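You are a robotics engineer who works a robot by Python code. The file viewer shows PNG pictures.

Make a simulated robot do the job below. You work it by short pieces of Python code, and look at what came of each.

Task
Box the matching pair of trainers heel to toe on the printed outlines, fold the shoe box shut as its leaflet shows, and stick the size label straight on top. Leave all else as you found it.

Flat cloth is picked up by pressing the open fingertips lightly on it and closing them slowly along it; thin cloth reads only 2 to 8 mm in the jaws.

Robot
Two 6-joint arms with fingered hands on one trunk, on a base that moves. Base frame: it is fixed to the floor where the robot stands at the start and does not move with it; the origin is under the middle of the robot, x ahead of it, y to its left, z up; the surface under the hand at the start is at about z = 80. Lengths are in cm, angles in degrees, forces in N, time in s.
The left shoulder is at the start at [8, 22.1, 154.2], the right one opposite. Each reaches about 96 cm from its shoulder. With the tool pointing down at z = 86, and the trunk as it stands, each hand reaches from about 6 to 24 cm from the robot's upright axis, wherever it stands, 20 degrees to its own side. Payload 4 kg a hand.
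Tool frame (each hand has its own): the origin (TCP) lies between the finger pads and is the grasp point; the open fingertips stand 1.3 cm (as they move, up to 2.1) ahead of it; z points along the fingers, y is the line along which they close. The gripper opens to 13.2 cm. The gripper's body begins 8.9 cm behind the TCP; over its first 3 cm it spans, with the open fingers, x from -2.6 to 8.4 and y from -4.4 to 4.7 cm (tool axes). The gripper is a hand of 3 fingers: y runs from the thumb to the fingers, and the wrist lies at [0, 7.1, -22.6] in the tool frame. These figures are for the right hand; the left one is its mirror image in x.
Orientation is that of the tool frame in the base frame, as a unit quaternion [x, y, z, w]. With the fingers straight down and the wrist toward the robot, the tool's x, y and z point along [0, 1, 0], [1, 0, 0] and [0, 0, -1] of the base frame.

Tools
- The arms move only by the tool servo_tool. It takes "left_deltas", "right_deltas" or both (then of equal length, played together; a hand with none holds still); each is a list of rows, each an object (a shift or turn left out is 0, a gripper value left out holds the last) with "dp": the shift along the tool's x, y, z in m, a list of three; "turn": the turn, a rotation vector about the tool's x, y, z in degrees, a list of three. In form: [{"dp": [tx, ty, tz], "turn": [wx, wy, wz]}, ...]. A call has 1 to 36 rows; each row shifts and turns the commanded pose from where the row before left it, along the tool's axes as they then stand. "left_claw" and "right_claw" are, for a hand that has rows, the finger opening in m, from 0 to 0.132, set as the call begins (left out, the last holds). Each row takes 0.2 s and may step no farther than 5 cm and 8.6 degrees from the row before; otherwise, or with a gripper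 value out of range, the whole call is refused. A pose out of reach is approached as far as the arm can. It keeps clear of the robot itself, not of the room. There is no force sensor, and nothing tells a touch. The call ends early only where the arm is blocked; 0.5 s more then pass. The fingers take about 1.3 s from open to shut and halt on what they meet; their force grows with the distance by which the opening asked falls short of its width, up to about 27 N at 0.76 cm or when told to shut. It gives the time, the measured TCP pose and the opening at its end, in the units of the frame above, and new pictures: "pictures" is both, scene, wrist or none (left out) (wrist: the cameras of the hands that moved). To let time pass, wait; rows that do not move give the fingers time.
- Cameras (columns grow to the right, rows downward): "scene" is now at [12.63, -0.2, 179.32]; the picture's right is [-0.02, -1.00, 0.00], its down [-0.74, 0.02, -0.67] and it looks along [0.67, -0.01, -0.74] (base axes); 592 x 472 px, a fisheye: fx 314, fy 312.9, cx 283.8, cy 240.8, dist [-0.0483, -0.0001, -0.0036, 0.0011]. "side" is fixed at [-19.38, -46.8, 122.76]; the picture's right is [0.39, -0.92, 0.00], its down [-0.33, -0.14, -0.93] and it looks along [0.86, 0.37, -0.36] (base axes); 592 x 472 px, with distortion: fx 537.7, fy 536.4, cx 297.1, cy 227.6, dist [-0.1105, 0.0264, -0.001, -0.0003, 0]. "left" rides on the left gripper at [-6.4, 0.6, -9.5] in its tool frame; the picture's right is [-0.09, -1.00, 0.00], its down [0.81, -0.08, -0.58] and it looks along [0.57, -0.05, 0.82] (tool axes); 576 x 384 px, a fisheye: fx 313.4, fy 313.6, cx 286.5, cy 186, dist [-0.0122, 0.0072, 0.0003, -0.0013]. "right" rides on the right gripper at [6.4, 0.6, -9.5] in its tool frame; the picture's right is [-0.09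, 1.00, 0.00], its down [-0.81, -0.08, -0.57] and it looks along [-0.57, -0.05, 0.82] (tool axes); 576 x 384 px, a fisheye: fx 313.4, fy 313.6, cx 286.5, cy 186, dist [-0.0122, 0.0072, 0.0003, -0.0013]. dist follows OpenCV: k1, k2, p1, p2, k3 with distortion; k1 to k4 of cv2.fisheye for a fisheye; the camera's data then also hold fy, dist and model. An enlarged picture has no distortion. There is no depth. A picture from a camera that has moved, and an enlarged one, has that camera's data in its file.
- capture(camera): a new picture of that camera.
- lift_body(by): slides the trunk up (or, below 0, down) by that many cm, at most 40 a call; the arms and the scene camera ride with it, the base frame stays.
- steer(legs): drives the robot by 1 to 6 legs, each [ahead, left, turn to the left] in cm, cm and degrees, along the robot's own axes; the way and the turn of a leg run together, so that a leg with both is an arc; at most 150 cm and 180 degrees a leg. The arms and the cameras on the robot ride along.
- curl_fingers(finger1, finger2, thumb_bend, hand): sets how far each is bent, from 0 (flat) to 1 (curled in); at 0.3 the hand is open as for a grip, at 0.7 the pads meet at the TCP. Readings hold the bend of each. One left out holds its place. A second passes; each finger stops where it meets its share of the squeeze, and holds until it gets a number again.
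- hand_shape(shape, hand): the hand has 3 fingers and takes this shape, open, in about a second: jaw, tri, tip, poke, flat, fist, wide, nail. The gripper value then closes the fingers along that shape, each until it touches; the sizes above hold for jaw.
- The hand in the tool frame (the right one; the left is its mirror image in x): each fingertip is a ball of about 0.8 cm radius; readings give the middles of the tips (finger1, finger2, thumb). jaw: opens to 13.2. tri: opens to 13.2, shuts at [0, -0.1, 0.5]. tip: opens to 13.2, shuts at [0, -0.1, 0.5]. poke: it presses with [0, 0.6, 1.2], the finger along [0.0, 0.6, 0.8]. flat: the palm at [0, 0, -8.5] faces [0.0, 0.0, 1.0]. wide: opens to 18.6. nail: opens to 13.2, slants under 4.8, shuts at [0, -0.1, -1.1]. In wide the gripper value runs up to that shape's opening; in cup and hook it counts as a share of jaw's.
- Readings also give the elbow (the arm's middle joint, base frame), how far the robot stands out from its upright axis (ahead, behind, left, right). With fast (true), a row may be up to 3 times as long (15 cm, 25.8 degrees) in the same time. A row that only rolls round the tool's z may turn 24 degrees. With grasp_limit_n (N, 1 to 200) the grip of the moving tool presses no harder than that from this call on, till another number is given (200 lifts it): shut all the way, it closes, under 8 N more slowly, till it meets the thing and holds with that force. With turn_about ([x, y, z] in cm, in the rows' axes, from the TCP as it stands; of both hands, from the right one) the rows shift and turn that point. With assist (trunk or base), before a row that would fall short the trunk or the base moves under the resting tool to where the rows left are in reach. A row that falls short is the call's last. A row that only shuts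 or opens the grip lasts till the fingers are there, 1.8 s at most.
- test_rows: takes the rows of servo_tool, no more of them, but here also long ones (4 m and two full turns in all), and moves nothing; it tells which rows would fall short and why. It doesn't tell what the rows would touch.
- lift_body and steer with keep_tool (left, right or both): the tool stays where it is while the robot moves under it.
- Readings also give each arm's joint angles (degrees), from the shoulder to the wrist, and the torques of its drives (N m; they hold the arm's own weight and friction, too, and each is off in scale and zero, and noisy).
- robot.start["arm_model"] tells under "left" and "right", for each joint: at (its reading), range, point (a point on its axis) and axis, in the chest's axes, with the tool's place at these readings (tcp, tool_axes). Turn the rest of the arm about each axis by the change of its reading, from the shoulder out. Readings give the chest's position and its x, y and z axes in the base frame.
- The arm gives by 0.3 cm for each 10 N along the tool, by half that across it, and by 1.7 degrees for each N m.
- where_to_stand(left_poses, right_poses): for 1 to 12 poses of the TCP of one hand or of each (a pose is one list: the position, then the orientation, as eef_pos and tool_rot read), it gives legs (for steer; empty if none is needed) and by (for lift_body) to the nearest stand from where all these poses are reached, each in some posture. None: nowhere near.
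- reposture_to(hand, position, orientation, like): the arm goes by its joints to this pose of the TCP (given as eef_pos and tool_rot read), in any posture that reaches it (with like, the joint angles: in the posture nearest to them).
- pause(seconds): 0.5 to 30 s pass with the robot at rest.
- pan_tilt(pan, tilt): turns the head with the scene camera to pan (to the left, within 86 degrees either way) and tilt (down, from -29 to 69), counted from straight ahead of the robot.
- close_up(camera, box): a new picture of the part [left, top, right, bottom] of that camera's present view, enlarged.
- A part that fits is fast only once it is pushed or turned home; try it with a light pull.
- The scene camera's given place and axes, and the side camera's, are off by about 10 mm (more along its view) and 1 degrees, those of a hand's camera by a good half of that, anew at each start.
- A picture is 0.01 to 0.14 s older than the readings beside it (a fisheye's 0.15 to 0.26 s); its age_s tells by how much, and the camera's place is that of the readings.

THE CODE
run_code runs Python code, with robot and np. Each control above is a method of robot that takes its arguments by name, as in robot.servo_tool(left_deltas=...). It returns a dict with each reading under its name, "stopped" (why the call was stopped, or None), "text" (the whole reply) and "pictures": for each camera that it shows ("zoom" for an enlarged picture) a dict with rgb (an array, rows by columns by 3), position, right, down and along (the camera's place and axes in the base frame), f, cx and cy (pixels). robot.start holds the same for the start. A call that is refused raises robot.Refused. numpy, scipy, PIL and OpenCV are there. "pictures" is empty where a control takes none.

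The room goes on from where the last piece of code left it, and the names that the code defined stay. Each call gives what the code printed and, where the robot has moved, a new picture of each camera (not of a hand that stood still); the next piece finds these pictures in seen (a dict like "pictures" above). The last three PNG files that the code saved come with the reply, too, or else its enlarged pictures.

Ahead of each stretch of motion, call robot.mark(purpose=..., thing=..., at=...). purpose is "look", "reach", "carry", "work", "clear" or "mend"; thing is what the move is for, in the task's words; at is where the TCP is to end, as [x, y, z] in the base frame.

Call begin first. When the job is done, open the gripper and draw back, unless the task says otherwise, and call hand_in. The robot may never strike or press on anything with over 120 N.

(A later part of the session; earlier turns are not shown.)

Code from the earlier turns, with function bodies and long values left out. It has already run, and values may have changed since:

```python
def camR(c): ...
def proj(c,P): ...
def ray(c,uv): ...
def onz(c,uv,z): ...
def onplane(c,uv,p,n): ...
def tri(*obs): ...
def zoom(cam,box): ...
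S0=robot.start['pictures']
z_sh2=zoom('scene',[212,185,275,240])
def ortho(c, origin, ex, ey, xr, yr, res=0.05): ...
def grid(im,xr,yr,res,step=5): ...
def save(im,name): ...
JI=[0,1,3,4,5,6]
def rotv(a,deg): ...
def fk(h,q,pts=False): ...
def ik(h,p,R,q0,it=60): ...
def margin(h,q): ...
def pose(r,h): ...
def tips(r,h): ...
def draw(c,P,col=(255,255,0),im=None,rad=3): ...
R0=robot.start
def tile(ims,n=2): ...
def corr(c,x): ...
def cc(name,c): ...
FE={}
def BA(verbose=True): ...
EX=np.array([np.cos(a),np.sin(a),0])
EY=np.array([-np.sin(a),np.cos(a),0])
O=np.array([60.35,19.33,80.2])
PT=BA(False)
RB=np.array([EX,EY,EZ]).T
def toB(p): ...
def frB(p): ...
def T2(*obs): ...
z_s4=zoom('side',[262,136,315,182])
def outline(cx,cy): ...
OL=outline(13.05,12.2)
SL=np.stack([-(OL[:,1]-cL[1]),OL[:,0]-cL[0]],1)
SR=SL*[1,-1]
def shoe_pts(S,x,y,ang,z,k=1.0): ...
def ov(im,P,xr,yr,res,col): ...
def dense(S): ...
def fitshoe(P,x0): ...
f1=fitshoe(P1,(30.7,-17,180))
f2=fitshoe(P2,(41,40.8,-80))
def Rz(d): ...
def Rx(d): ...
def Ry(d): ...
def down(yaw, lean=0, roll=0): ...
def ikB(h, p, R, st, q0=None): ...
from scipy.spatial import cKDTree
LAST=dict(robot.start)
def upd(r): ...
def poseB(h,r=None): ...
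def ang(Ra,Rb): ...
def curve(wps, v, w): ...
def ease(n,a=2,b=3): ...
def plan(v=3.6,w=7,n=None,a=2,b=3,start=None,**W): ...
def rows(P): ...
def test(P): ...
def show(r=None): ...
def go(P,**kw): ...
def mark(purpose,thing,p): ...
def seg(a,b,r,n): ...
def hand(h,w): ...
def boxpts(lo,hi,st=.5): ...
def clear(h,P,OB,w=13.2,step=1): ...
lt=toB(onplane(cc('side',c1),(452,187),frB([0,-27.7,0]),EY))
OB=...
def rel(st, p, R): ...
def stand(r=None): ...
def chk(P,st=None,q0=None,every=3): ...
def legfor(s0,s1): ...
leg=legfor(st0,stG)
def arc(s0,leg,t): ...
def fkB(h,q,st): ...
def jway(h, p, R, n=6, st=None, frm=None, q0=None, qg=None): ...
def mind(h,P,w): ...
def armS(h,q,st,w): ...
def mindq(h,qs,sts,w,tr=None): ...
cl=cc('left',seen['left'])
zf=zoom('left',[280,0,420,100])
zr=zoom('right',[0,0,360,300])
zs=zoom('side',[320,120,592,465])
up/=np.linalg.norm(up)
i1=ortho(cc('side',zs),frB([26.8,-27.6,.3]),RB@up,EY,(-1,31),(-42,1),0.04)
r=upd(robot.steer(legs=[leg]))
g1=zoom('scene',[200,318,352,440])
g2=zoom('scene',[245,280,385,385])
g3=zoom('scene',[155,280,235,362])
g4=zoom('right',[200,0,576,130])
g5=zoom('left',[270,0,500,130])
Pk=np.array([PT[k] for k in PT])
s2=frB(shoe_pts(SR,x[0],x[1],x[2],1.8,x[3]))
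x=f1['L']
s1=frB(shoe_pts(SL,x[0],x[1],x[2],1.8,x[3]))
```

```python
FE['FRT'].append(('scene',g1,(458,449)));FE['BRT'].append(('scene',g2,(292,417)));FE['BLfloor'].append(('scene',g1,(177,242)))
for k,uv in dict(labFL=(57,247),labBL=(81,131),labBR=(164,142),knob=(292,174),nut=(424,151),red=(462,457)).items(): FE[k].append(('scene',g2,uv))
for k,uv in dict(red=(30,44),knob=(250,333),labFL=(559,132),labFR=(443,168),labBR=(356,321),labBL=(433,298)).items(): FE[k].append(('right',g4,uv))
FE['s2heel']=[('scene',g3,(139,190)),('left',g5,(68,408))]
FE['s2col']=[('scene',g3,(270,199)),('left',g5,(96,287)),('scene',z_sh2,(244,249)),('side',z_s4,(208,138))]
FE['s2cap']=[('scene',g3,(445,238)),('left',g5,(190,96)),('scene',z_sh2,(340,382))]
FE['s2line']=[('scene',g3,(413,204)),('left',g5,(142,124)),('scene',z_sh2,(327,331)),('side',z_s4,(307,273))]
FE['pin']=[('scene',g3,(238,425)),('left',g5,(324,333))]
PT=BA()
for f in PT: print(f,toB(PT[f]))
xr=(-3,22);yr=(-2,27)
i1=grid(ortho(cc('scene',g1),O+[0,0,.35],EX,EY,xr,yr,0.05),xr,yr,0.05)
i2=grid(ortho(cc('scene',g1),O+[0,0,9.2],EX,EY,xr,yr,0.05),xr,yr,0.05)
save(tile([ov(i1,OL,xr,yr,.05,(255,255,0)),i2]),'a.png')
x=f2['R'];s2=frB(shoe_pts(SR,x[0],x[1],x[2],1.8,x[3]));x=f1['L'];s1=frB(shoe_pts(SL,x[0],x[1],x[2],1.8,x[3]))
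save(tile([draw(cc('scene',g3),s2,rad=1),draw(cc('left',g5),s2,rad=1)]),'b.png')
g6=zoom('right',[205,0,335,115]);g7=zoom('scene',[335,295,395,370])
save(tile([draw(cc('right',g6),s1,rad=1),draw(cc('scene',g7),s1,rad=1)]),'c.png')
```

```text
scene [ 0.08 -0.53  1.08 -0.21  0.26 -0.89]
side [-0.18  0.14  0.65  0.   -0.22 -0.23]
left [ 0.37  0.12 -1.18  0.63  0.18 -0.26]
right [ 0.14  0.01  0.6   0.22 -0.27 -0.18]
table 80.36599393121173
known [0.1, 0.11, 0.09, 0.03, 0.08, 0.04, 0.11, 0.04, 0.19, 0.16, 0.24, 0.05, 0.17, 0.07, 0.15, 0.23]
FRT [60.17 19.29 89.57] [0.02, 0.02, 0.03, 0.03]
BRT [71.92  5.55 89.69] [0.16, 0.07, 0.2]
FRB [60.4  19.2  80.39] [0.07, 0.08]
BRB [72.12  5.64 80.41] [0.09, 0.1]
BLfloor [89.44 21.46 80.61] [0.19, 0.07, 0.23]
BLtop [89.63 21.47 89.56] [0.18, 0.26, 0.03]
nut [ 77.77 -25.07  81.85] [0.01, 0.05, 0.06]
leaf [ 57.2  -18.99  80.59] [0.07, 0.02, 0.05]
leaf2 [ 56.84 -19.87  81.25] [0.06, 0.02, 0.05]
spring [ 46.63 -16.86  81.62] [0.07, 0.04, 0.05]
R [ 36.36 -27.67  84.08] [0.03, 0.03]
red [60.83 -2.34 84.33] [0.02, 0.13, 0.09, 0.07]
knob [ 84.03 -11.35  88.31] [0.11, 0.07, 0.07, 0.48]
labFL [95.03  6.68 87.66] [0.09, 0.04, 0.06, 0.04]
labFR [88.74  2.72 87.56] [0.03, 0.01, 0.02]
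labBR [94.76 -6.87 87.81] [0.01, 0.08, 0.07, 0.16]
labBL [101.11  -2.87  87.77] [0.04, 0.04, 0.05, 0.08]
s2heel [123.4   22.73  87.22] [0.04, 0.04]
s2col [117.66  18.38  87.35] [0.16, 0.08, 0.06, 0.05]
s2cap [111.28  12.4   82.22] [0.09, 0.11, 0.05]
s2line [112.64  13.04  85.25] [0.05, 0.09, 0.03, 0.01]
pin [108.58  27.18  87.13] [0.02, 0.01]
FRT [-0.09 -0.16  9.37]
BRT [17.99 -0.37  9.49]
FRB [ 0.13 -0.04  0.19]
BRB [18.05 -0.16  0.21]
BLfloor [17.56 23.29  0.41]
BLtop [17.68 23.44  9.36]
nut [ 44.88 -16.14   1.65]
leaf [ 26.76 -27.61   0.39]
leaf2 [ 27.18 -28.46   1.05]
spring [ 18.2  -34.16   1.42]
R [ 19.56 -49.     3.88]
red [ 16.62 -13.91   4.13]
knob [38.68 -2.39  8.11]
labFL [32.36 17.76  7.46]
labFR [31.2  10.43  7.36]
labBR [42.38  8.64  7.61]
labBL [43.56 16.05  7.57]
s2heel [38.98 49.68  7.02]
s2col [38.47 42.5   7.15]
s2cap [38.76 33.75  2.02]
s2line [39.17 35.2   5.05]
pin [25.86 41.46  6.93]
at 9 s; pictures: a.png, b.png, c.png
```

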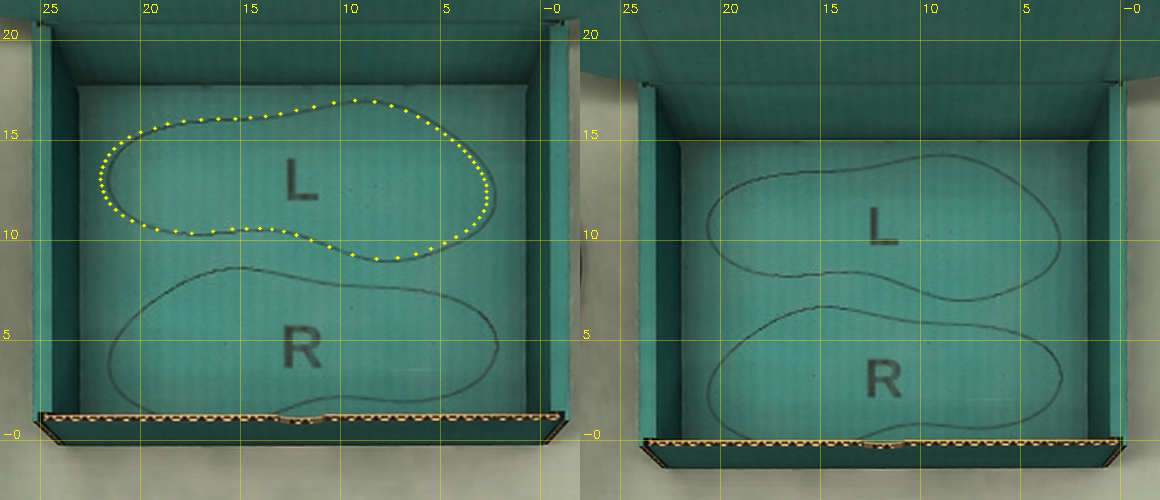

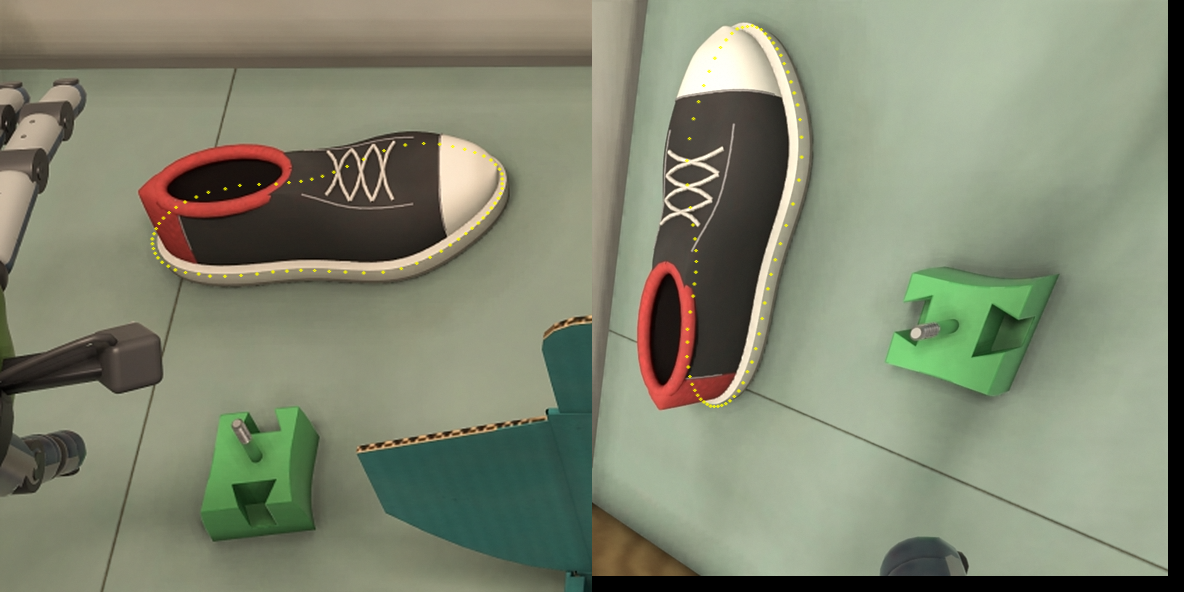

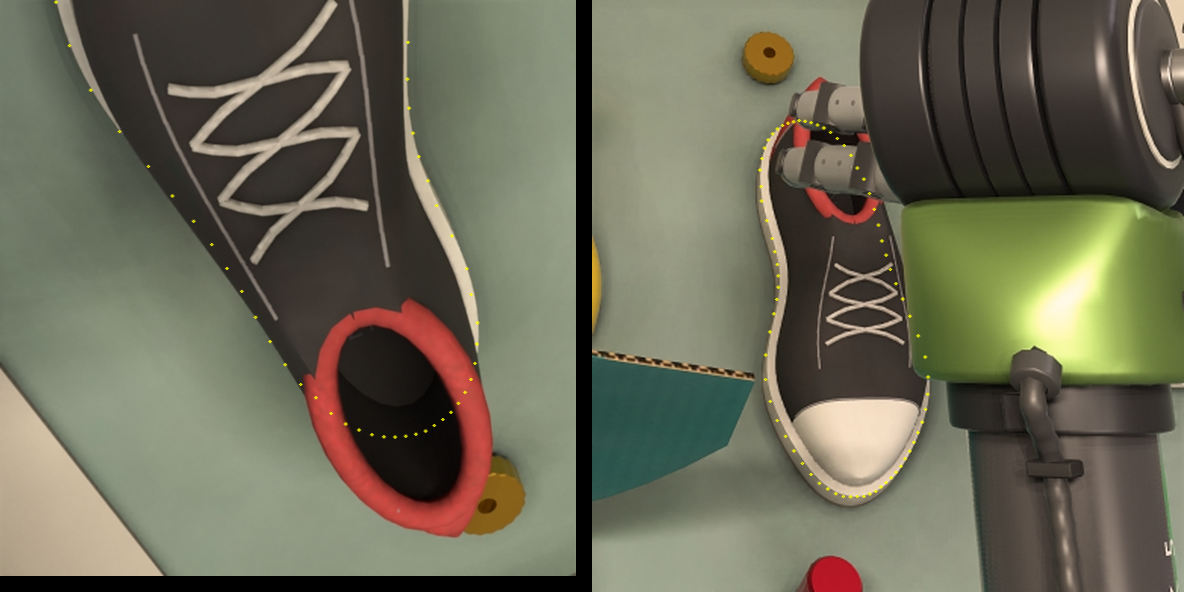

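```python
sh=np.array([-.1,-.3,.1]);O=frB(sh)
for k in OB: pass
SH1=np.array([30.9,-16.75,179.8]);SH2=np.array([40.35,40.65,-81.8])
TL=np.array([13.15,12.25,270.]);TRr=np.array([4.9,12.2,90.])
def shoeT(s,z=0): return np.array([s[0],s[1],z]),Rz(s[2])
def onshoe(s,g,z=0):
    p,R=shoeT(s,z);return p+R@g[0],R@g[1]
# grasps in the shoe's frame (u toward the toe, v to its left)
G1=(np.array([-4.3,-.1,5.9]),down(-90,9))
G2=(np.array([-4.3,-.25,5.9]),down(90,-12))
for g,s in((G1,SH1),(G1,TL),(G2,SH2),(G2,TRr)):
    p,R=onshoe(s,g);print(p,R[:,1],R[:,2])
st=stand();print(st)
for zc in (148,146,145,144,143):
    s=(*st[:3],zc);o=[]
    for dz,tl in((0,0),(4,4),(7,10)):
        p,R=onshoe(SH2,G2);q,e=ikB('left',p+[-dz*.3,0,dz],Ry(-tl)@R,s,np.array([10,40,0,40,0,-100,0.]));o.append((np.round(q[JI]).tolist(),round(e,2)))
    print(zc,o)
```

```text
[ 35.2  -16.67   5.9 ] [ 0.    0.99 -0.16] [-0.   -0.16 -0.99]
[13.05 16.55  5.9 ] [-0.99  0.   -0.16] [ 0.16 -0.   -0.99]
[39.49 44.87  5.9 ] [0.97 0.14 0.21] [ 0.21  0.03 -0.98]
[5.15 7.9  5.9 ] [-0.98  0.    0.21] [-0.21  0.   -0.98]
(np.float64(-26.638586273502966), np.float64(11.686689314477782), np.float64(0.045752538545134544), 154.27)
148 [([11.0, 50.0, 16.0, -1.0, -94.0, -2.0], np.float64(0.2)), ([11.0, 34.0, 52.0, -1.0, -111.0, -3.0], np.float64(0.0)), ([12.0, 27.0, 69.0, 0.0, -115.0, -4.0], np.float64(0.0))]
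146 [([11.0, 45.0, 30.0, -1.0, -103.0, -3.0], np.float64(0.0)), ([11.0, 34.0, 56.0, -1.0, -115.0, -3.0], np.float64(0.0)), ([12.0, 27.0, 72.0, 0.0, -118.0, -4.0], np.float64(0.01))]
145 [([11.0, 43.0, 34.0, -1.0, -106.0, -3.0], np.float64(0.01)), ([11.0, 34.0, 58.0, -1.0, -116.0, -3.0], np.float64(0.0)), ([12.0, 28.0, 73.0, 0.0, -120.0, -4.0], np.float64(0.01))]
144 [([11.0, 42.0, 38.0, -1.0, -109.0, -3.0], np.float64(0.0)), ([11.0, 34.0, 60.0, -1.0, -118.0, -3.0], np.float64(0.0)), ([12.0, 28.0, 75.0, 0.0, -121.0, -4.0], np.float64(0.0))]
143 [([11.0, 41.0, 41.0, -1.0, -111.0, -3.0], np.float64(0.0)), ([11.0, 34.0, 62.0, -1.0, -120.0, -4.0], np.float64(0.0)), ([12.0, 28.0, 76.0, 0.0, -123.0, -4.0], np.float64(0.0))]
at 9 s; pictures: none, as the robot has not moved
```

```python
mark('reach','trainers',(24,-16.8,17.8))
r=upd(robot.lift_body(by=-7.8));show()
def shoecloud(S,s,z=0,R=None,p=None):
    # rough solid of a trainer from its sole outline
    pts=[]
    for zz in np.arange(0,7.3,.5):
        for u,v in S[::2]:
            top=7.2 if u<-1.5 else 7.2-(u+1.5)*(3.6/11.2)
            if zz>top: continue
            f=max(0,(zz-1.8)/(top-1.8));k=1 if zz<=1.8 else (.92-.17*f if u<-1.5 else .92*np.sqrt(max(.05,1-.75*f*f)))
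            pts.append((u*(1 if zz<=1.8 else .97),v*k,zz))
    pts=np.array(pts)
    if s is None: return pts
    p,R=shoeT(s,z);return p+pts@R.T
OB['shoe1']=shoecloud(SL,SH1);OB['shoe2']=shoecloud(SR,SH2);OB['green']=np.vstack([boxpts((20,37.5,0),(28.5,44,3.8)),boxpts((25.5,41.3,0),(26.3,42.2,7))])
OB['blue']=boxpts((-2,28.5,0),(18,36.5,7.3));OB['wood']=boxpts((29,64,0),(50,90,40),1)
p1,R1=onshoe(SH1,G1);p2,R2=onshoe(SH2,G2)
P=plan(v=3,w=6,b=4,right=[(p1-R1[:,2]*7+[-1.5,0,0],Ry(-7)@R1),(p1-R1[:,2]*2.5,R1),(p1,R1)],
       left=[(p2+[-3.5,-.3,7],Ry(-19)@R2),(p2+[-1,-.1,3],Ry(-7)@R2),(p2,R2)])
chk(P);test(P)
for h in P: clear(h,P[h],OB,w=9)
```

```text
left p [23.71 44.9  18.5 ] y [0.7  0.05 0.72] z [ 0.71  0.05 -0.7 ] w 13.19 q [  18.   -7.    0.  121.    2. -108.  -14.]
right p [ 24.11 -16.72  17.91] y [0.27 0.95 0.14] z [ 0.42  0.01 -0.91] w 13.22 q [  -0.   -3.    0.  118.  -38. -101.  -76.]
t 10.2 stopped None chest [-25.81  11.85  66.42]
right min margin 14.3 at 1, max err 0.01, max step 9.6 end [ -4.  26.  57. -49. -89. -82.]
[[0, -3, 117, -38, -101, -76], [-4, 6, 104, -46, -100, -83], [-6, 17, 83, -50, -96, -88], [-5, 26, 61, -49, -91, -84]]
left min margin 3.3 at 6, max err 0.01, max step 11.9 end [  11.   45.   27.   -1. -101.   -2.]
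[[18, -7, 120, 1, -109, -14], [15, 5, 106, 2, -111, -9], [12, 20, 80, 2, -112, -4], [11, 37, 46, -1, -108, -3]]
11 rows; every row is in reach
left fingertips at the last pose, as now bent (base frame): [[124.6, 13.3, 87.1], [126.1, 15.1, 87.1], [114.3, 23.7, 84.1]]
right fingertips at the last pose, as now bent (base frame): [[75.3, -12.6, 84.5], [76.9, -14.4, 84.5], [65.0, -23.2, 86.9]]
  clearance right lid (np.float64(4.1), 'body', 3)
  clearance right last (np.float64(3.8), 'finger', 10)
  clearance right shoe1 (np.float64(1.9), 'thumb', 10)
  clearance left lid (np.float64(4.0), 'cam', 1)
  clearance left wall (np.float64(2.3), 'body', 11)
  clearance left shoe2 (np.float64(1.9), 'thumb', 11)
  clearance left green (np.float64(4.7), 'thumb', 4)
at 10 s; pictures: scene, right, left, side
```

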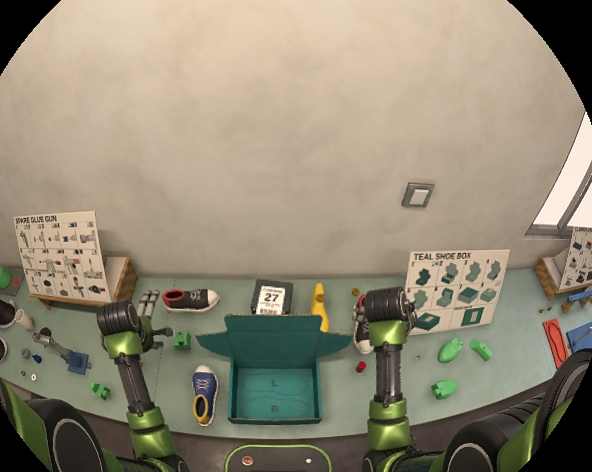

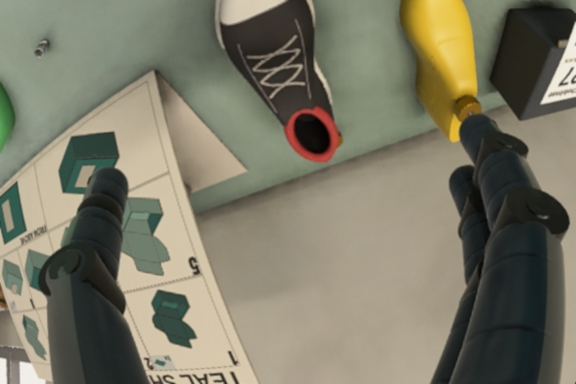

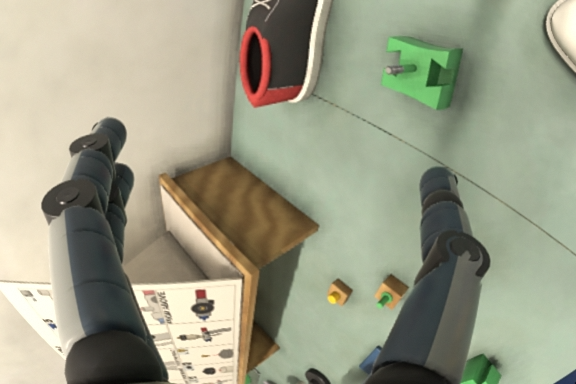

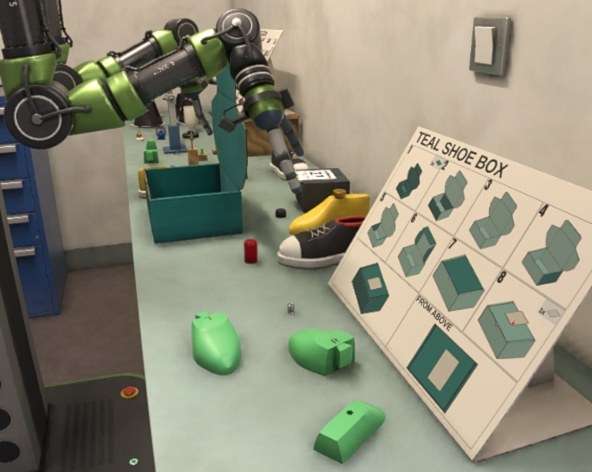

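```python
def joints(h,q,st):
    C=Rz(st[2])@Ry(-0.22);cp=np.array([st[0],st[1],0])+Rz(st[2])@[0.69,0,0]+[0,0,st[3]-O[2]]
    p,R,Pj,A=fk(h,np.array(q,float),True);return np.array(Pj)@C.T+cp
J=joints('right',LAST['right_joint angles'],stand());print(J)
k1=zoom('side',[0,0,300,200]);k2=zoom('scene',[330,270,460,460])
el,wr=J[2],J[4];d=(wr-el);L=np.linalg.norm(d);d/=L;n=np.cross(d,[0,1,0]);n/=np.linalg.norm(n);n*=np.sign(n[2])
i1=grid(ortho(cc('side',k1),frB(el),RB@n,RB@(-d),(-28,12),(-52,10),0.06),(-28,12),(-52,10),0.06)
i2=grid(ortho(cc('scene',k2),frB(el),RB@d,RB@np.cross(n,d),(-5,44),(-12,12),0.06),(-5,44),(-12,12),0.06)
save(i1,'a.png');save(i2,'b.png')
```

```text
[[-18.45 -10.23  76.85]
 [-18.37 -10.23  66.49]
 [-16.32 -10.22  28.86]
 [ -4.8  -10.19  30.03]
 [ 16.29 -10.14  39.84]
 [ 17.37 -14.36  34.37]]
at 10 s; pictures: a.png, b.png
```

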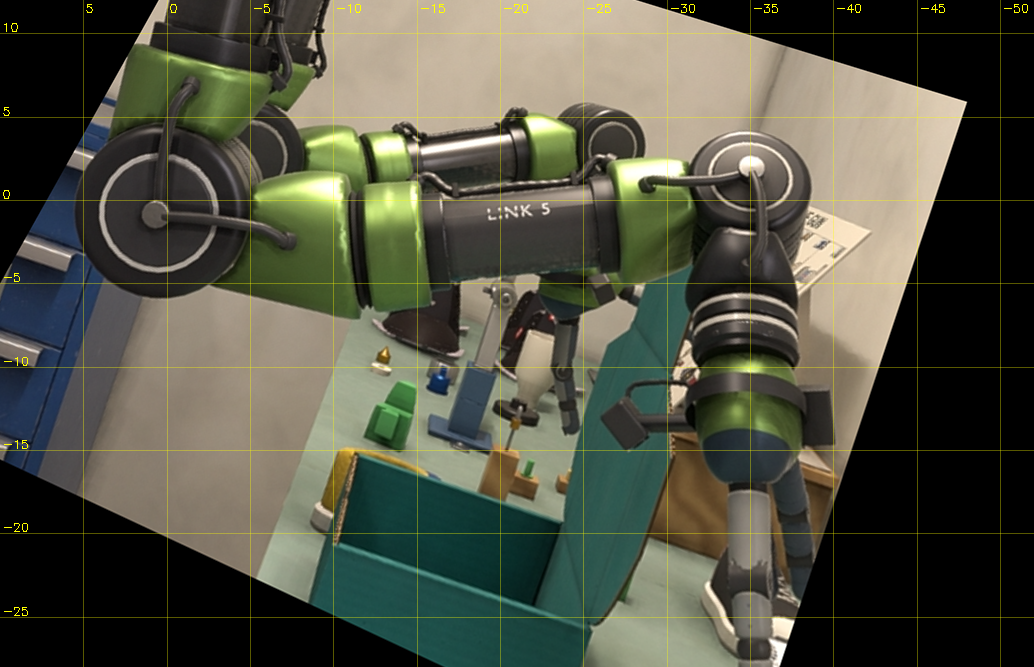

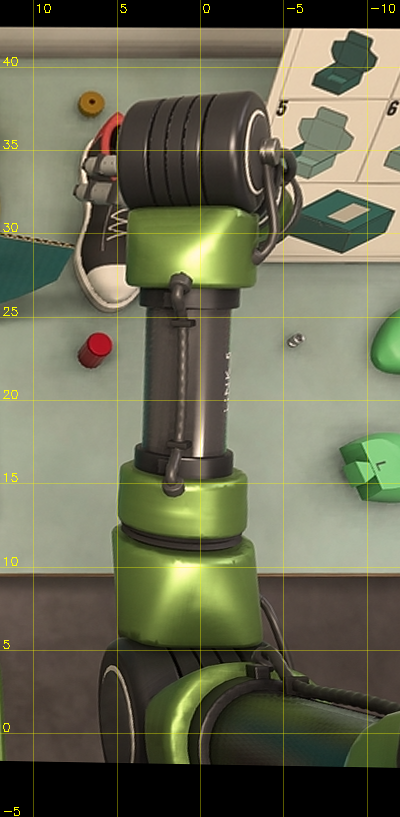

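```python
def armS(h,q,st,w):
    C=Rz(st[2])@Ry(-0.22);cp=np.array([st[0],st[1],0])+Rz(st[2])@[0.69,0,0]+[0,0,st[3]-O[2]]
    p,R,Pj,A=fk(h,q,True);nm,c,rad=hand(h,w)
    rad=np.where(rad==6,3.8,rad)
    el,a,wr=Pj[2],Pj[3],Pj[4];ts=[-.25,-.1,.05,.15,.3,.4,.5,.6,.7,.8,.88];rs=[4.6,4.6,4.3,3.9,3,2.9,2.9,2.9,3.9,4.1,4.1]
    F=[a+(wr-a)*t for t in ts]+[el,wr+2*A[4],wr-2*A[4]]
    return np.vstack([p+c@R.T,F])@C.T+cp,np.r_[rad,rs,6.5,3.9,3.9],nm+['forearm']*11+['elbow','wrist','wrist']
def clearq(P,OBs=None,w=9,st=None,q0=None,lim=4,held=None):
    st=st or stand();OBs=OBs or OB;SS={}
    for h in P:
        q=np.array((q0 or {}).get(h,LAST[h+'_joint angles']),float);S=[]
        for p,R in P[h]:
            q,e=ikB(h,p,R,st,q);c,r,nm=armS(h,q,st,w[h] if isinstance(w,dict) else w)
            if held and h in held:
                c=np.vstack([c,p+held[h]@R.T]);r=np.r_[r,np.zeros(len(held[h]))];nm=nm+['held']*len(held[h])
            S.append((c,r,nm))
        SS[h]=S
        for k,pts in OBs.items():
            tr=cKDTree(pts);best={}
            for i,(c,r,nm) in enumerate(S):
                d=tr.query(c)[0]-r
                for j in np.where(d<lim)[0]:
                    if d[j]<best.get(nm[j],(99,))[0]: best[nm[j]]=(round(float(d[j]),1),i)
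            if best: print('  clear',h,k,best)
    if len(P)==2:
        b=(99,)
        for i,((c,r,nm),(c2,r2,nm2)) in enumerate(zip(SS['left'],SS['right'])):
            D=np.linalg.norm(c[:,None]-c2[None],axis=2)-r[:,None]-r2[None];j,k=np.unravel_index(D.argmin(),D.shape)
            if D[j,k]<b[0]: b=(round(float(D[j,k]),1),nm[j],nm2[k],i)
        print('  arms apart',b)
def lidcloud(al=0,bR=0,bL=0,ga=0):
    # lid with flaps in the box frame
    H=np.array([17.95,0,9.0]);u=Ry(-al)@[0,0,1.];f=Ry(-al)@[-1.,0,0];pts=[]
    for s in np.arange(0,17.8,.5):
        for y in np.arange(1.15,23.4,.5): pts.append(H+u*s+[0,y,0])
    for y0,sg,b in((1.15,-1,bR),(23.3,1,bL)):
        d=np.array([0,sg,0])*np.cos(np.radians(b))+f*np.sin(np.radians(b))
        for w in np.linspace(0,8.3,17):
            for s in np.linspace(np.interp(w,[0,2.3,4.3,6.3,8.3],[.3,1,2.7,5,8.2]),17.2-.36*w,25): pts.append(H+u*s+[0,y0,0]+d*w)
    d=u*np.cos(np.radians(ga))+f*np.sin(np.radians(ga))
    for t in np.linspace(0,7.8,16):
        for y in np.arange(1.6,22.9,.5): pts.append(H+u*17.7+d*t+[0,y,0])
    return np.array(pts)
OB['lid']=lidcloud()
clearq(P)
```

```text
clear right lid {'forearm': (2.4, 11)}
  clear right last {'finger': (3.8, 10)}
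  clear right shoe1 {'thumb': (1.9, 10), 'finger': (2.1, 11)}
  clear left shoe2 {'thumb': (1.9, 11), 'finger': (1.9, 9)}
  arms apart (31.1, 'elbow', 'elbow', 0)
at 10 s; pictures: none, as the robot has not moved
```

```python
mark('reach','matching pair of trainers',p1)
r=go(P,left_claw=0.09,right_claw=0.09)
print(r['left_fingertips'],r['right_fingertips'])
```

```text
left p [39.56 44.83  5.7 ] y [0.97 0.14 0.21] z [ 0.21  0.03 -0.98] w 8.91 q [  11.   42.    0.   35.   -1. -105.   -2.]
right p [ 35.34 -16.69   5.88] y [ 0.    0.99 -0.15] z [ 0.   -0.15 -0.99] w 8.88 q [ -4.  25.   0.  60. -49. -90. -83.]
t 13.7 stopped None chest [-25.64  11.88  66.11]
right err [ 0.14 -0.03 -0.02] 0.3
left err [ 0.07 -0.04 -0.2 ] 0.38
[[-1.2, 5.31, 0.55], [1.22, 5.26, 0.47], [0.04, -5.46, 0.4]] [[1.15, 5.35, 0.47], [-1.13, 5.3, 0.55], [-0.04, -5.42, 0.36]]
at 14 s; pictures: scene, right, left, side
```

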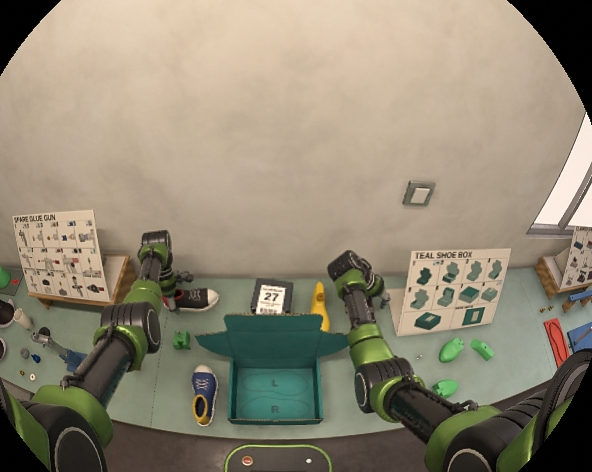

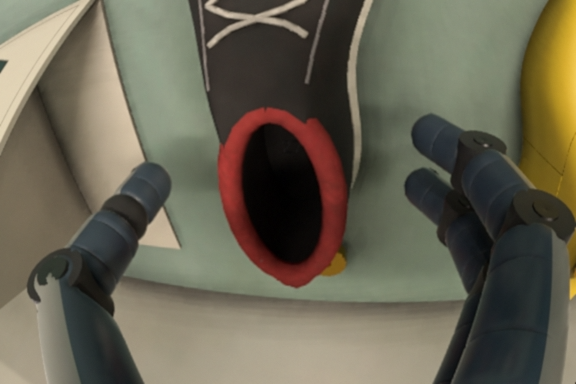

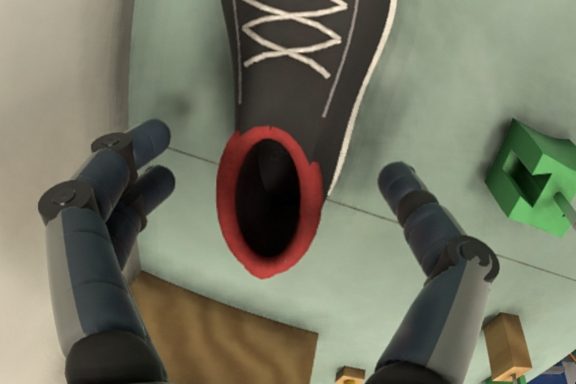

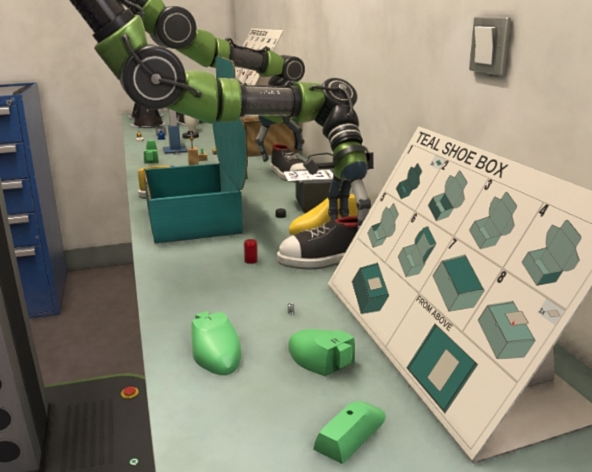

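```python
S3=dict(seen);R3=dict(LAST)
def toolview(h,c,x,r=None,zr=(-12,3),yr=(-10,10),res=0.03):
    p,R=pose(r or LAST,h)
    return grid(ortho(cc(h,c),p+R[:,0]*x,R[:,2],R[:,1],zr,yr,res),zr,yr,res,1)
save(toolview('right',seen['right'],0.0,res=.02),'a.png');save(toolview('right',seen['right'],1.2,res=.02),'b.png')
p,R=pose(R0,'right')
save(toolview('right',S0['right'],1.2,r=R0,res=.02),'c.png')
```

```text
at 14 s; pictures: a.png, b.png, c.png
```

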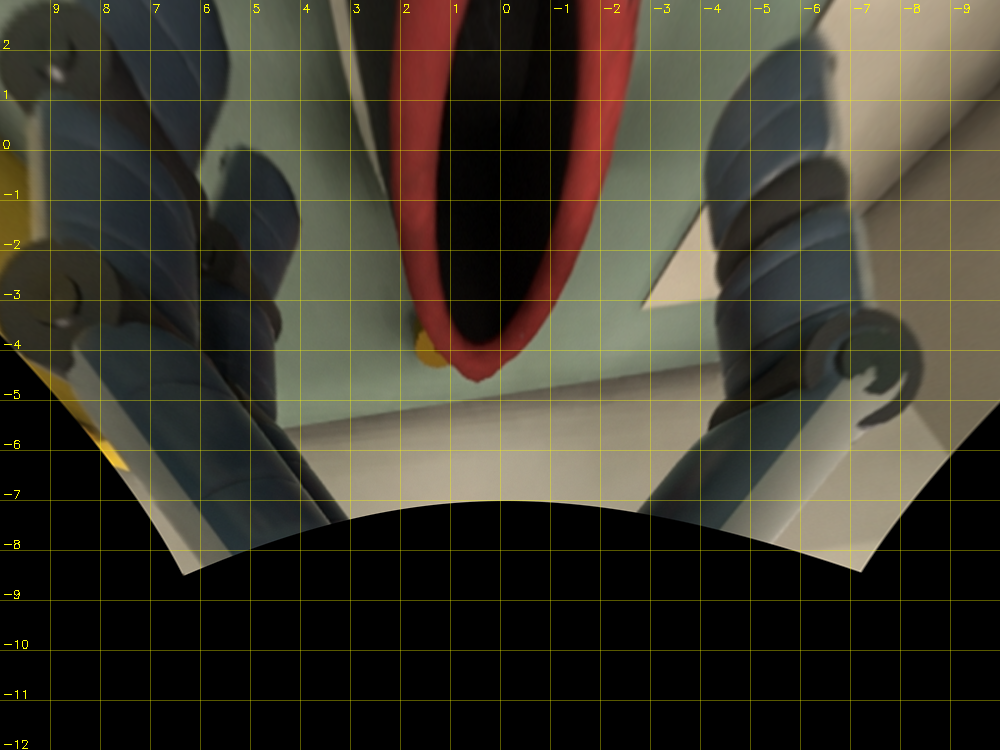

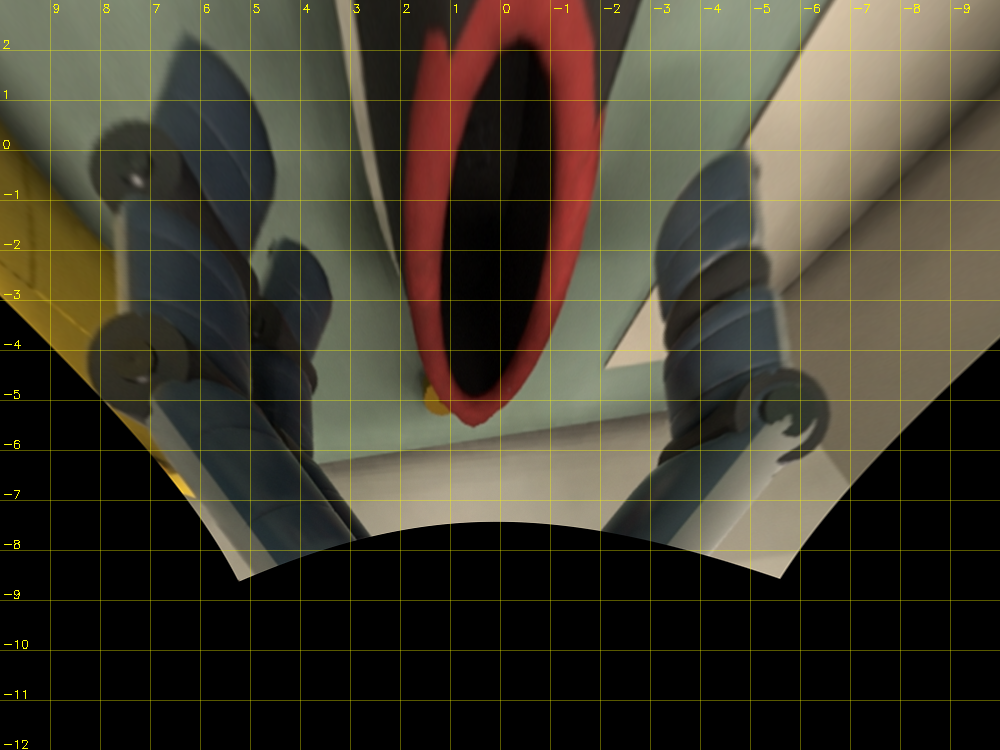

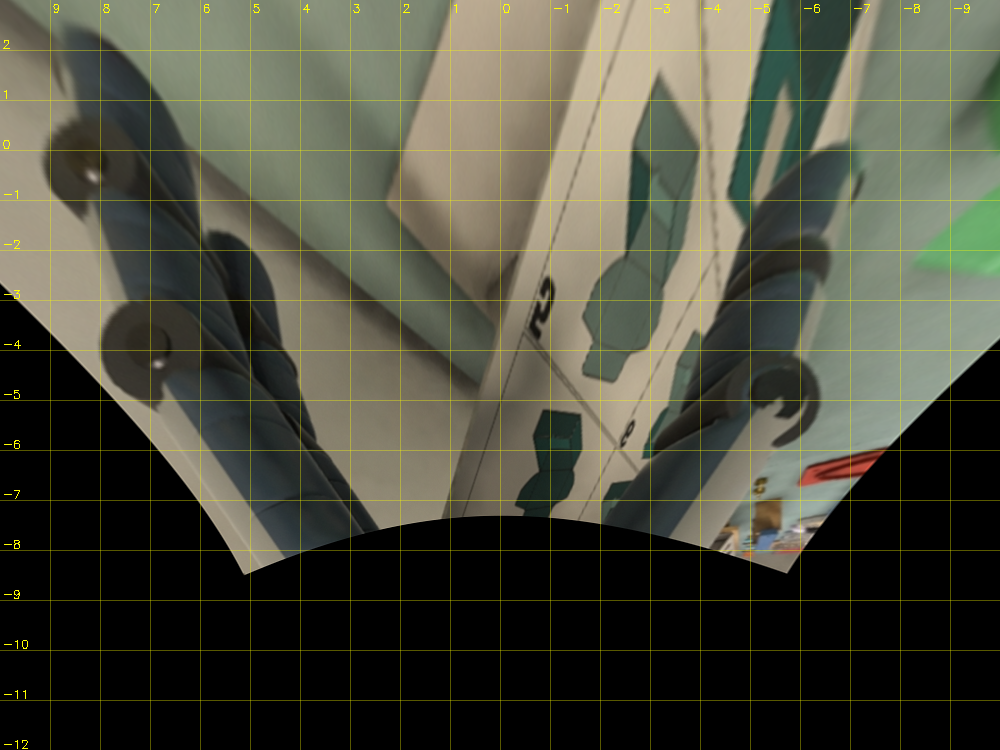

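```python
P=plan(n=2,a=0,b=0,right=[(p1+[.1,0,-.45],R1)],left=[(p2+[0.05,-.03,-.5],R2)])
for h in P: P[h]+=[P[h][-1]]*5
mark('reach','matching pair of trainers',p1+[.1,0,-.45])
r=go(P,left_claw=0.0,right_claw=0.0,grasp_limit_n=16)
print(r['left_fingertips'],r['right_fingertips'],r['left_bend'],r['right_bend'])
```

```text
left p [39.59 44.71  5.68] y [0.97 0.14 0.21] z [ 0.21  0.03 -0.98] w 4.05 q [  11.   43.    0.   34.   -1. -104.   -3.]
right p [ 35.31 -16.5    5.28] y [ 0.    0.99 -0.15] z [ 0.   -0.15 -0.99] w 4.15 q [ -4.  25.   0.  59. -49. -90. -83.]
t 15.8 stopped None chest [-25.64  11.88  66.11]
right err [ 0.01  0.16 -0.17] 0.3
left err [ 0.05 -0.13  0.28] 0.29
[[-1.16, 2.71, 0.64], [1.11, 2.85, 0.56], [0.03, -3.01, 0.37]] [[1.2, 2.62, 0.52], [-1.18, 2.67, 0.46], [0.01, -3.13, 0.41]] [0.58, 0.58, 0.57] [0.58, 0.58, 0.57]
at 16 s; pictures: scene, right, left, side
```

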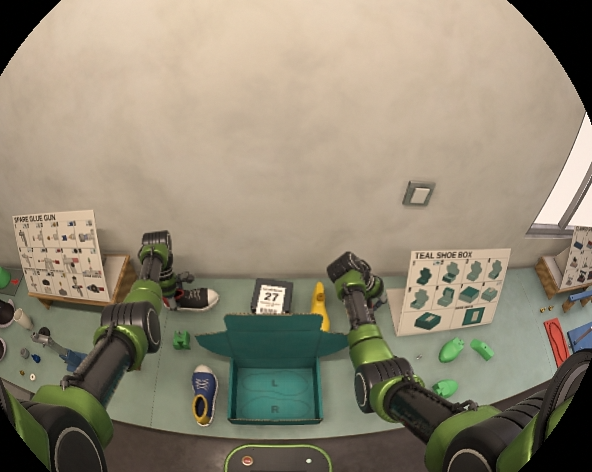

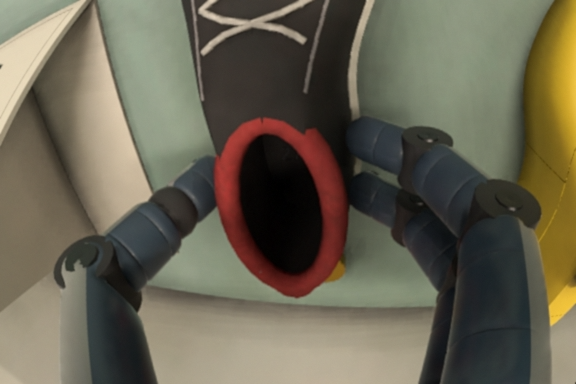

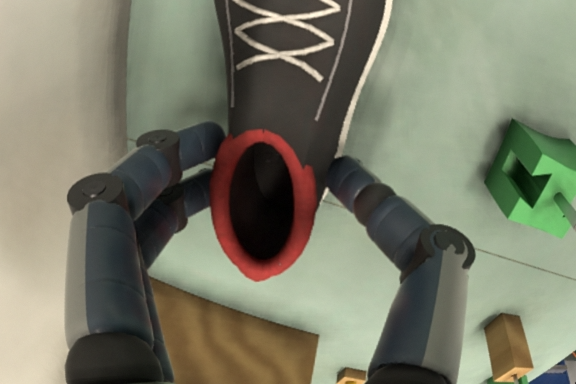

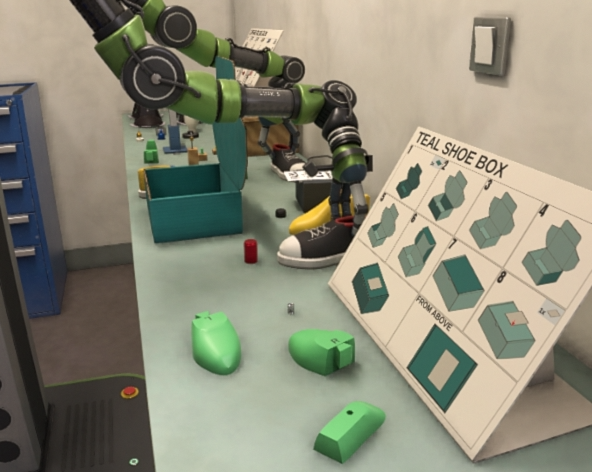

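```python
S4=dict(seen);R4=dict(LAST)
a_=toolview('right',seen['right'],0.9,res=.025,zr=(-9,3),yr=(-9,0));b_=toolview('right',seen['right'],2.1,res=.025,zr=(-9,3),yr=(0,9))
c_=toolview('left',seen['left'],-0.9,res=.025,zr=(-9,3),yr=(-9,0));d_=toolview('left',seen['left'],-2.1,res=.025,zr=(-9,3),yr=(0,9))
save(tile([b_,a_,d_,c_]),'a.png')
z1=zoom('side',[265,150,400,280]);z2=zoom('scene',[140,265,230,330])
save(tile([draw(cc('side',z1),frB(shoe_pts(SL,*SH1,1.7)),rad=1),draw(cc('scene',z2),frB(shoe_pts(SR,*SH2,1.7)),rad=1)]),'b.png')
```

```text
at 16 s; pictures: a.png, b.png
```

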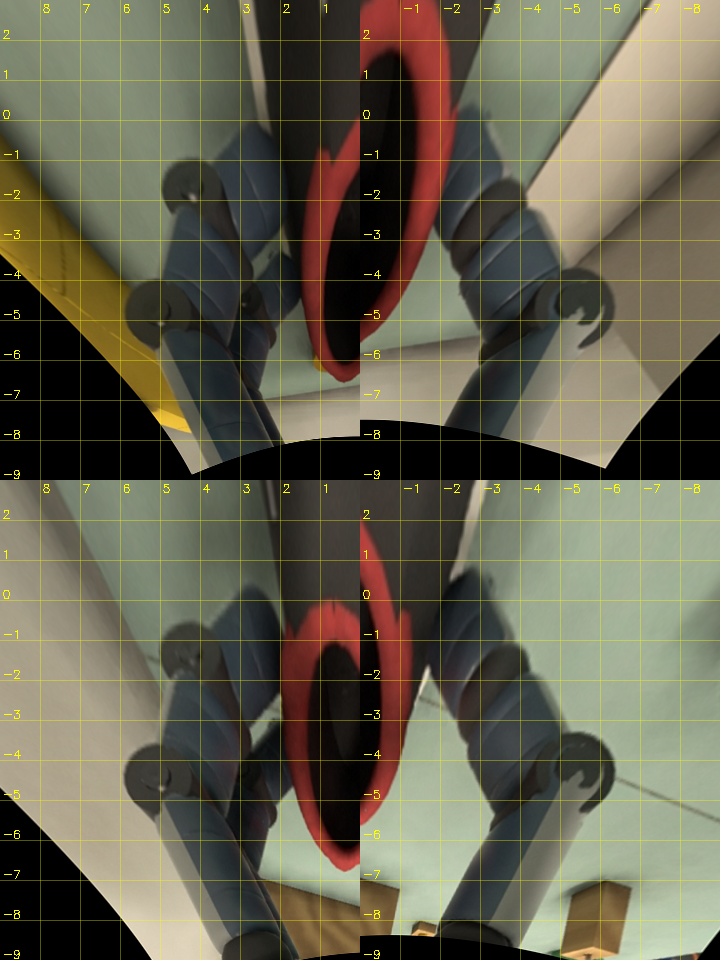

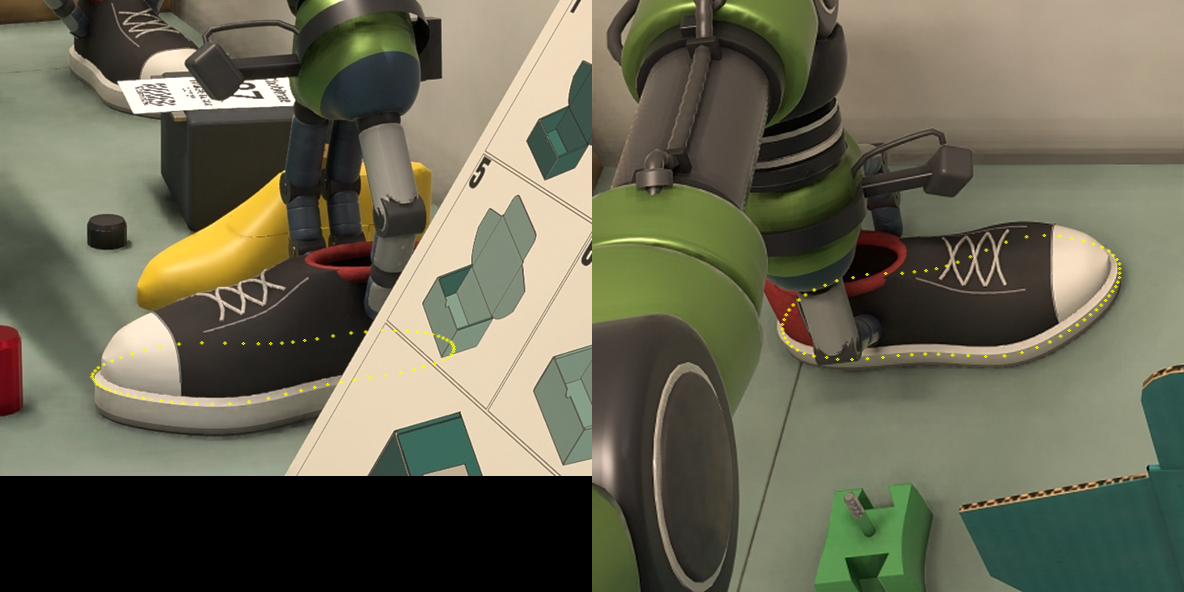

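```python
def hand(h,w):
    t=w/2+.8;S=[];T=[.8,2.8,5.3,7.4]
    pip=np.interp(t,T,[4.0,5.05,6.05,5.9]);dip=np.interp(t,T,[2.4,4.2,6.1,6.9])
    for x in(1.2,-1.2): S+=[('finger',c,r) for c,r in seg((x,2.3,-10),(x,pip,-4.7),.95,7)+seg((x,pip,-4.7),(x,dip,-1.6),.85,5)+seg((x,dip,-1.6),(x,t,.5),.8,4)]
    S+=[('thumb',c,r) for c,r in seg((0,-2.3,-10),(0,-pip-.25,-4.6),1.05,7)+seg((0,-pip-.25,-4.6),(0,-t-.1,.4),.88,8)]
    S+=[('body',np.array(c,float),r) for c,r in [((0,-.8,-12),3.6),((0,1.2,-12),3.4),((0,2.5,-16.5),3.6),((0,5,-19.5),3.6),((0,7.1,-22.6),6),((-3.3,0,-13),1.8)]]
    S+=[('cam',np.array(c,float),r) for c,r in [((7.1,.6,-10.3),1.7),((4.5,.6,-11.5),1.1),((5.8,1.2,-13.5),.9)]]
    m=np.array([-1 if h=='left' else 1,1,1])
    return [s[0] for s in S],np.array([s[1]*m for s in S]),np.array([s[2] for s in S])
def inhand(h,s):
    p,R=poseB(h);ps,Rs=shoeT(s);return Rs.T@(p-ps),Rs.T@R
H1=inhand('right',SH1+[-.1,.1,0]);H2=inhand('left',SH2+[-.05,.05,0]);print(H1[0],H2[0])
def heldpts(S,g): return (shoecloud(S,None)[::3]-g[0])@g[1]
HELD={'right':heldpts(SL,H1),'left':heldpts(SR,H2)}
def tilted(g,tau,pv=-3.9):
    c=np.array([0,pv,0]);return c+Rx(tau)@(g[0]-c),Rx(tau)@g[1]
pl1,Rl1=onshoe(TL,tilted(H1,8),.3);pl2,Rl2=onshoe(TRr,tilted(H2,5),.3);print(pl1,Rl1[:,2],pl2,Rl2[:,2])
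a1,A1=poseB('right');a2,A2=poseB('left')
OB['walls']=np.vstack([boxpts((-.05,0,0),(.3,24.4,9.2),.25),boxpts((17.85,0,0),(18.15,24.4,9.2),.25),boxpts((0,0,0),(18.1,1.05,9.2),.25),boxpts((0,23.35,0),(18.1,24.4,9.2),.25)])
OB['red']=boxpts((15.6,-14.8,0),(17.8,-12.4,4.1))
OBc={k:v for k,v in OB.items() if k not in('shoe1','shoe2')}
P=plan(v=3.2,w=6.5,
 right=[(a1+[-.7,0,4],A1),((26,-18.5,14),Rz(6)@Ry(-4)@A1),((13,-16,17),Rz(30)@A1),((7,-3,17.5),Rz(62)@Rx(0)@A1),((9.5,11,17),Rz(-8)@Rl1),(pl1+[-.8,0,10.6],Rl1)],
 left=[(a2+[-1,.3,3.5],Ry(-7)@A2),((34.5,46,13),Ry(-17)@Rz(-12)@A2),((27,47,16),Ry(-16)@Rz(-45)@A2),((18,46,17),Ry(-7)@Rz(-85)@A2),((11,42,17.5),Rz(-120)@A2)])
chk(P);test(P);clearq(P,OBc,w=4.2,held=HELD)
```

```text
[-4.51 -0.16  5.28] [-4.07 -0.14  5.68]
[12.22 16.76  6.05] [ 0.29  0.   -0.96] [5.55 8.13 6.29] [-0.29  0.   -0.96]
right min margin 10.5 at 14, max err 0.01, max step 11.4 end [ -59.   -9.  118.  -47.  -77. -123.]
[[-4, 26, 57, -49, -89, -82], [-4, 21, 74, -49, -96, -90], [-3, 3, 104, -49, -95, -103], [-6, -13, 124, -45, -91, -118], [-16, -25, 134, -42, -85, -123], [-38, -27, 136, -43, -86, -120], [-54, -21, 129, -49, -84, -118], [-59, -12, 121, -49, -79, -121]]
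left min margin -0.6 at 7, max err 0.00, max step 14.8 end [  12.  -11.  128.  -24. -100. -132.]
[[10, 45, 29, -1, -102, -3], [12, 26, 71, -1, -113, -8], [15, 15, 92, -9, -115, -30], [16, 9, 102, -18, -114, -54], [17, 4, 110, -24, -111, -75], [16, 0, 116, -27, -108, -96], [16, -5, 121, -26, -104, -114], [13, -9, 127, -24, -101, -128]]
23 rows; every row is in reach
left fingertips at the last pose, as now bent (base frame): [[95.9, 38.9, 97.6], [96.6, 36.7, 97.6], [101.7, 39.7, 96.6]]
right fingertips at the last pose, as now bent (base frame): [[77.5, 22.7, 95.9], [79.3, 24.3, 95.9], [82.1, 19.3, 97.7]]
  clear right lid {'forearm': (2.0, 0), 'finger': (3.7, 8), 'thumb': (1.7, 23), 'held': (2.3, 23)}
  clear right walls {'held': (2.1, 21)}
  clear right last {'finger': (3.9, 0)}
  clear right red {'held': (2.3, 3)}
  clear left wall {'wrist': (4.0, 0)}
  clear left green {'held': (2.4, 8)}
  clear left blue {'held': (1.3, 11)}
  arms apart (11.3, 'forearm', 'wrist', 23)
at 16 s; pictures: scene, side
```

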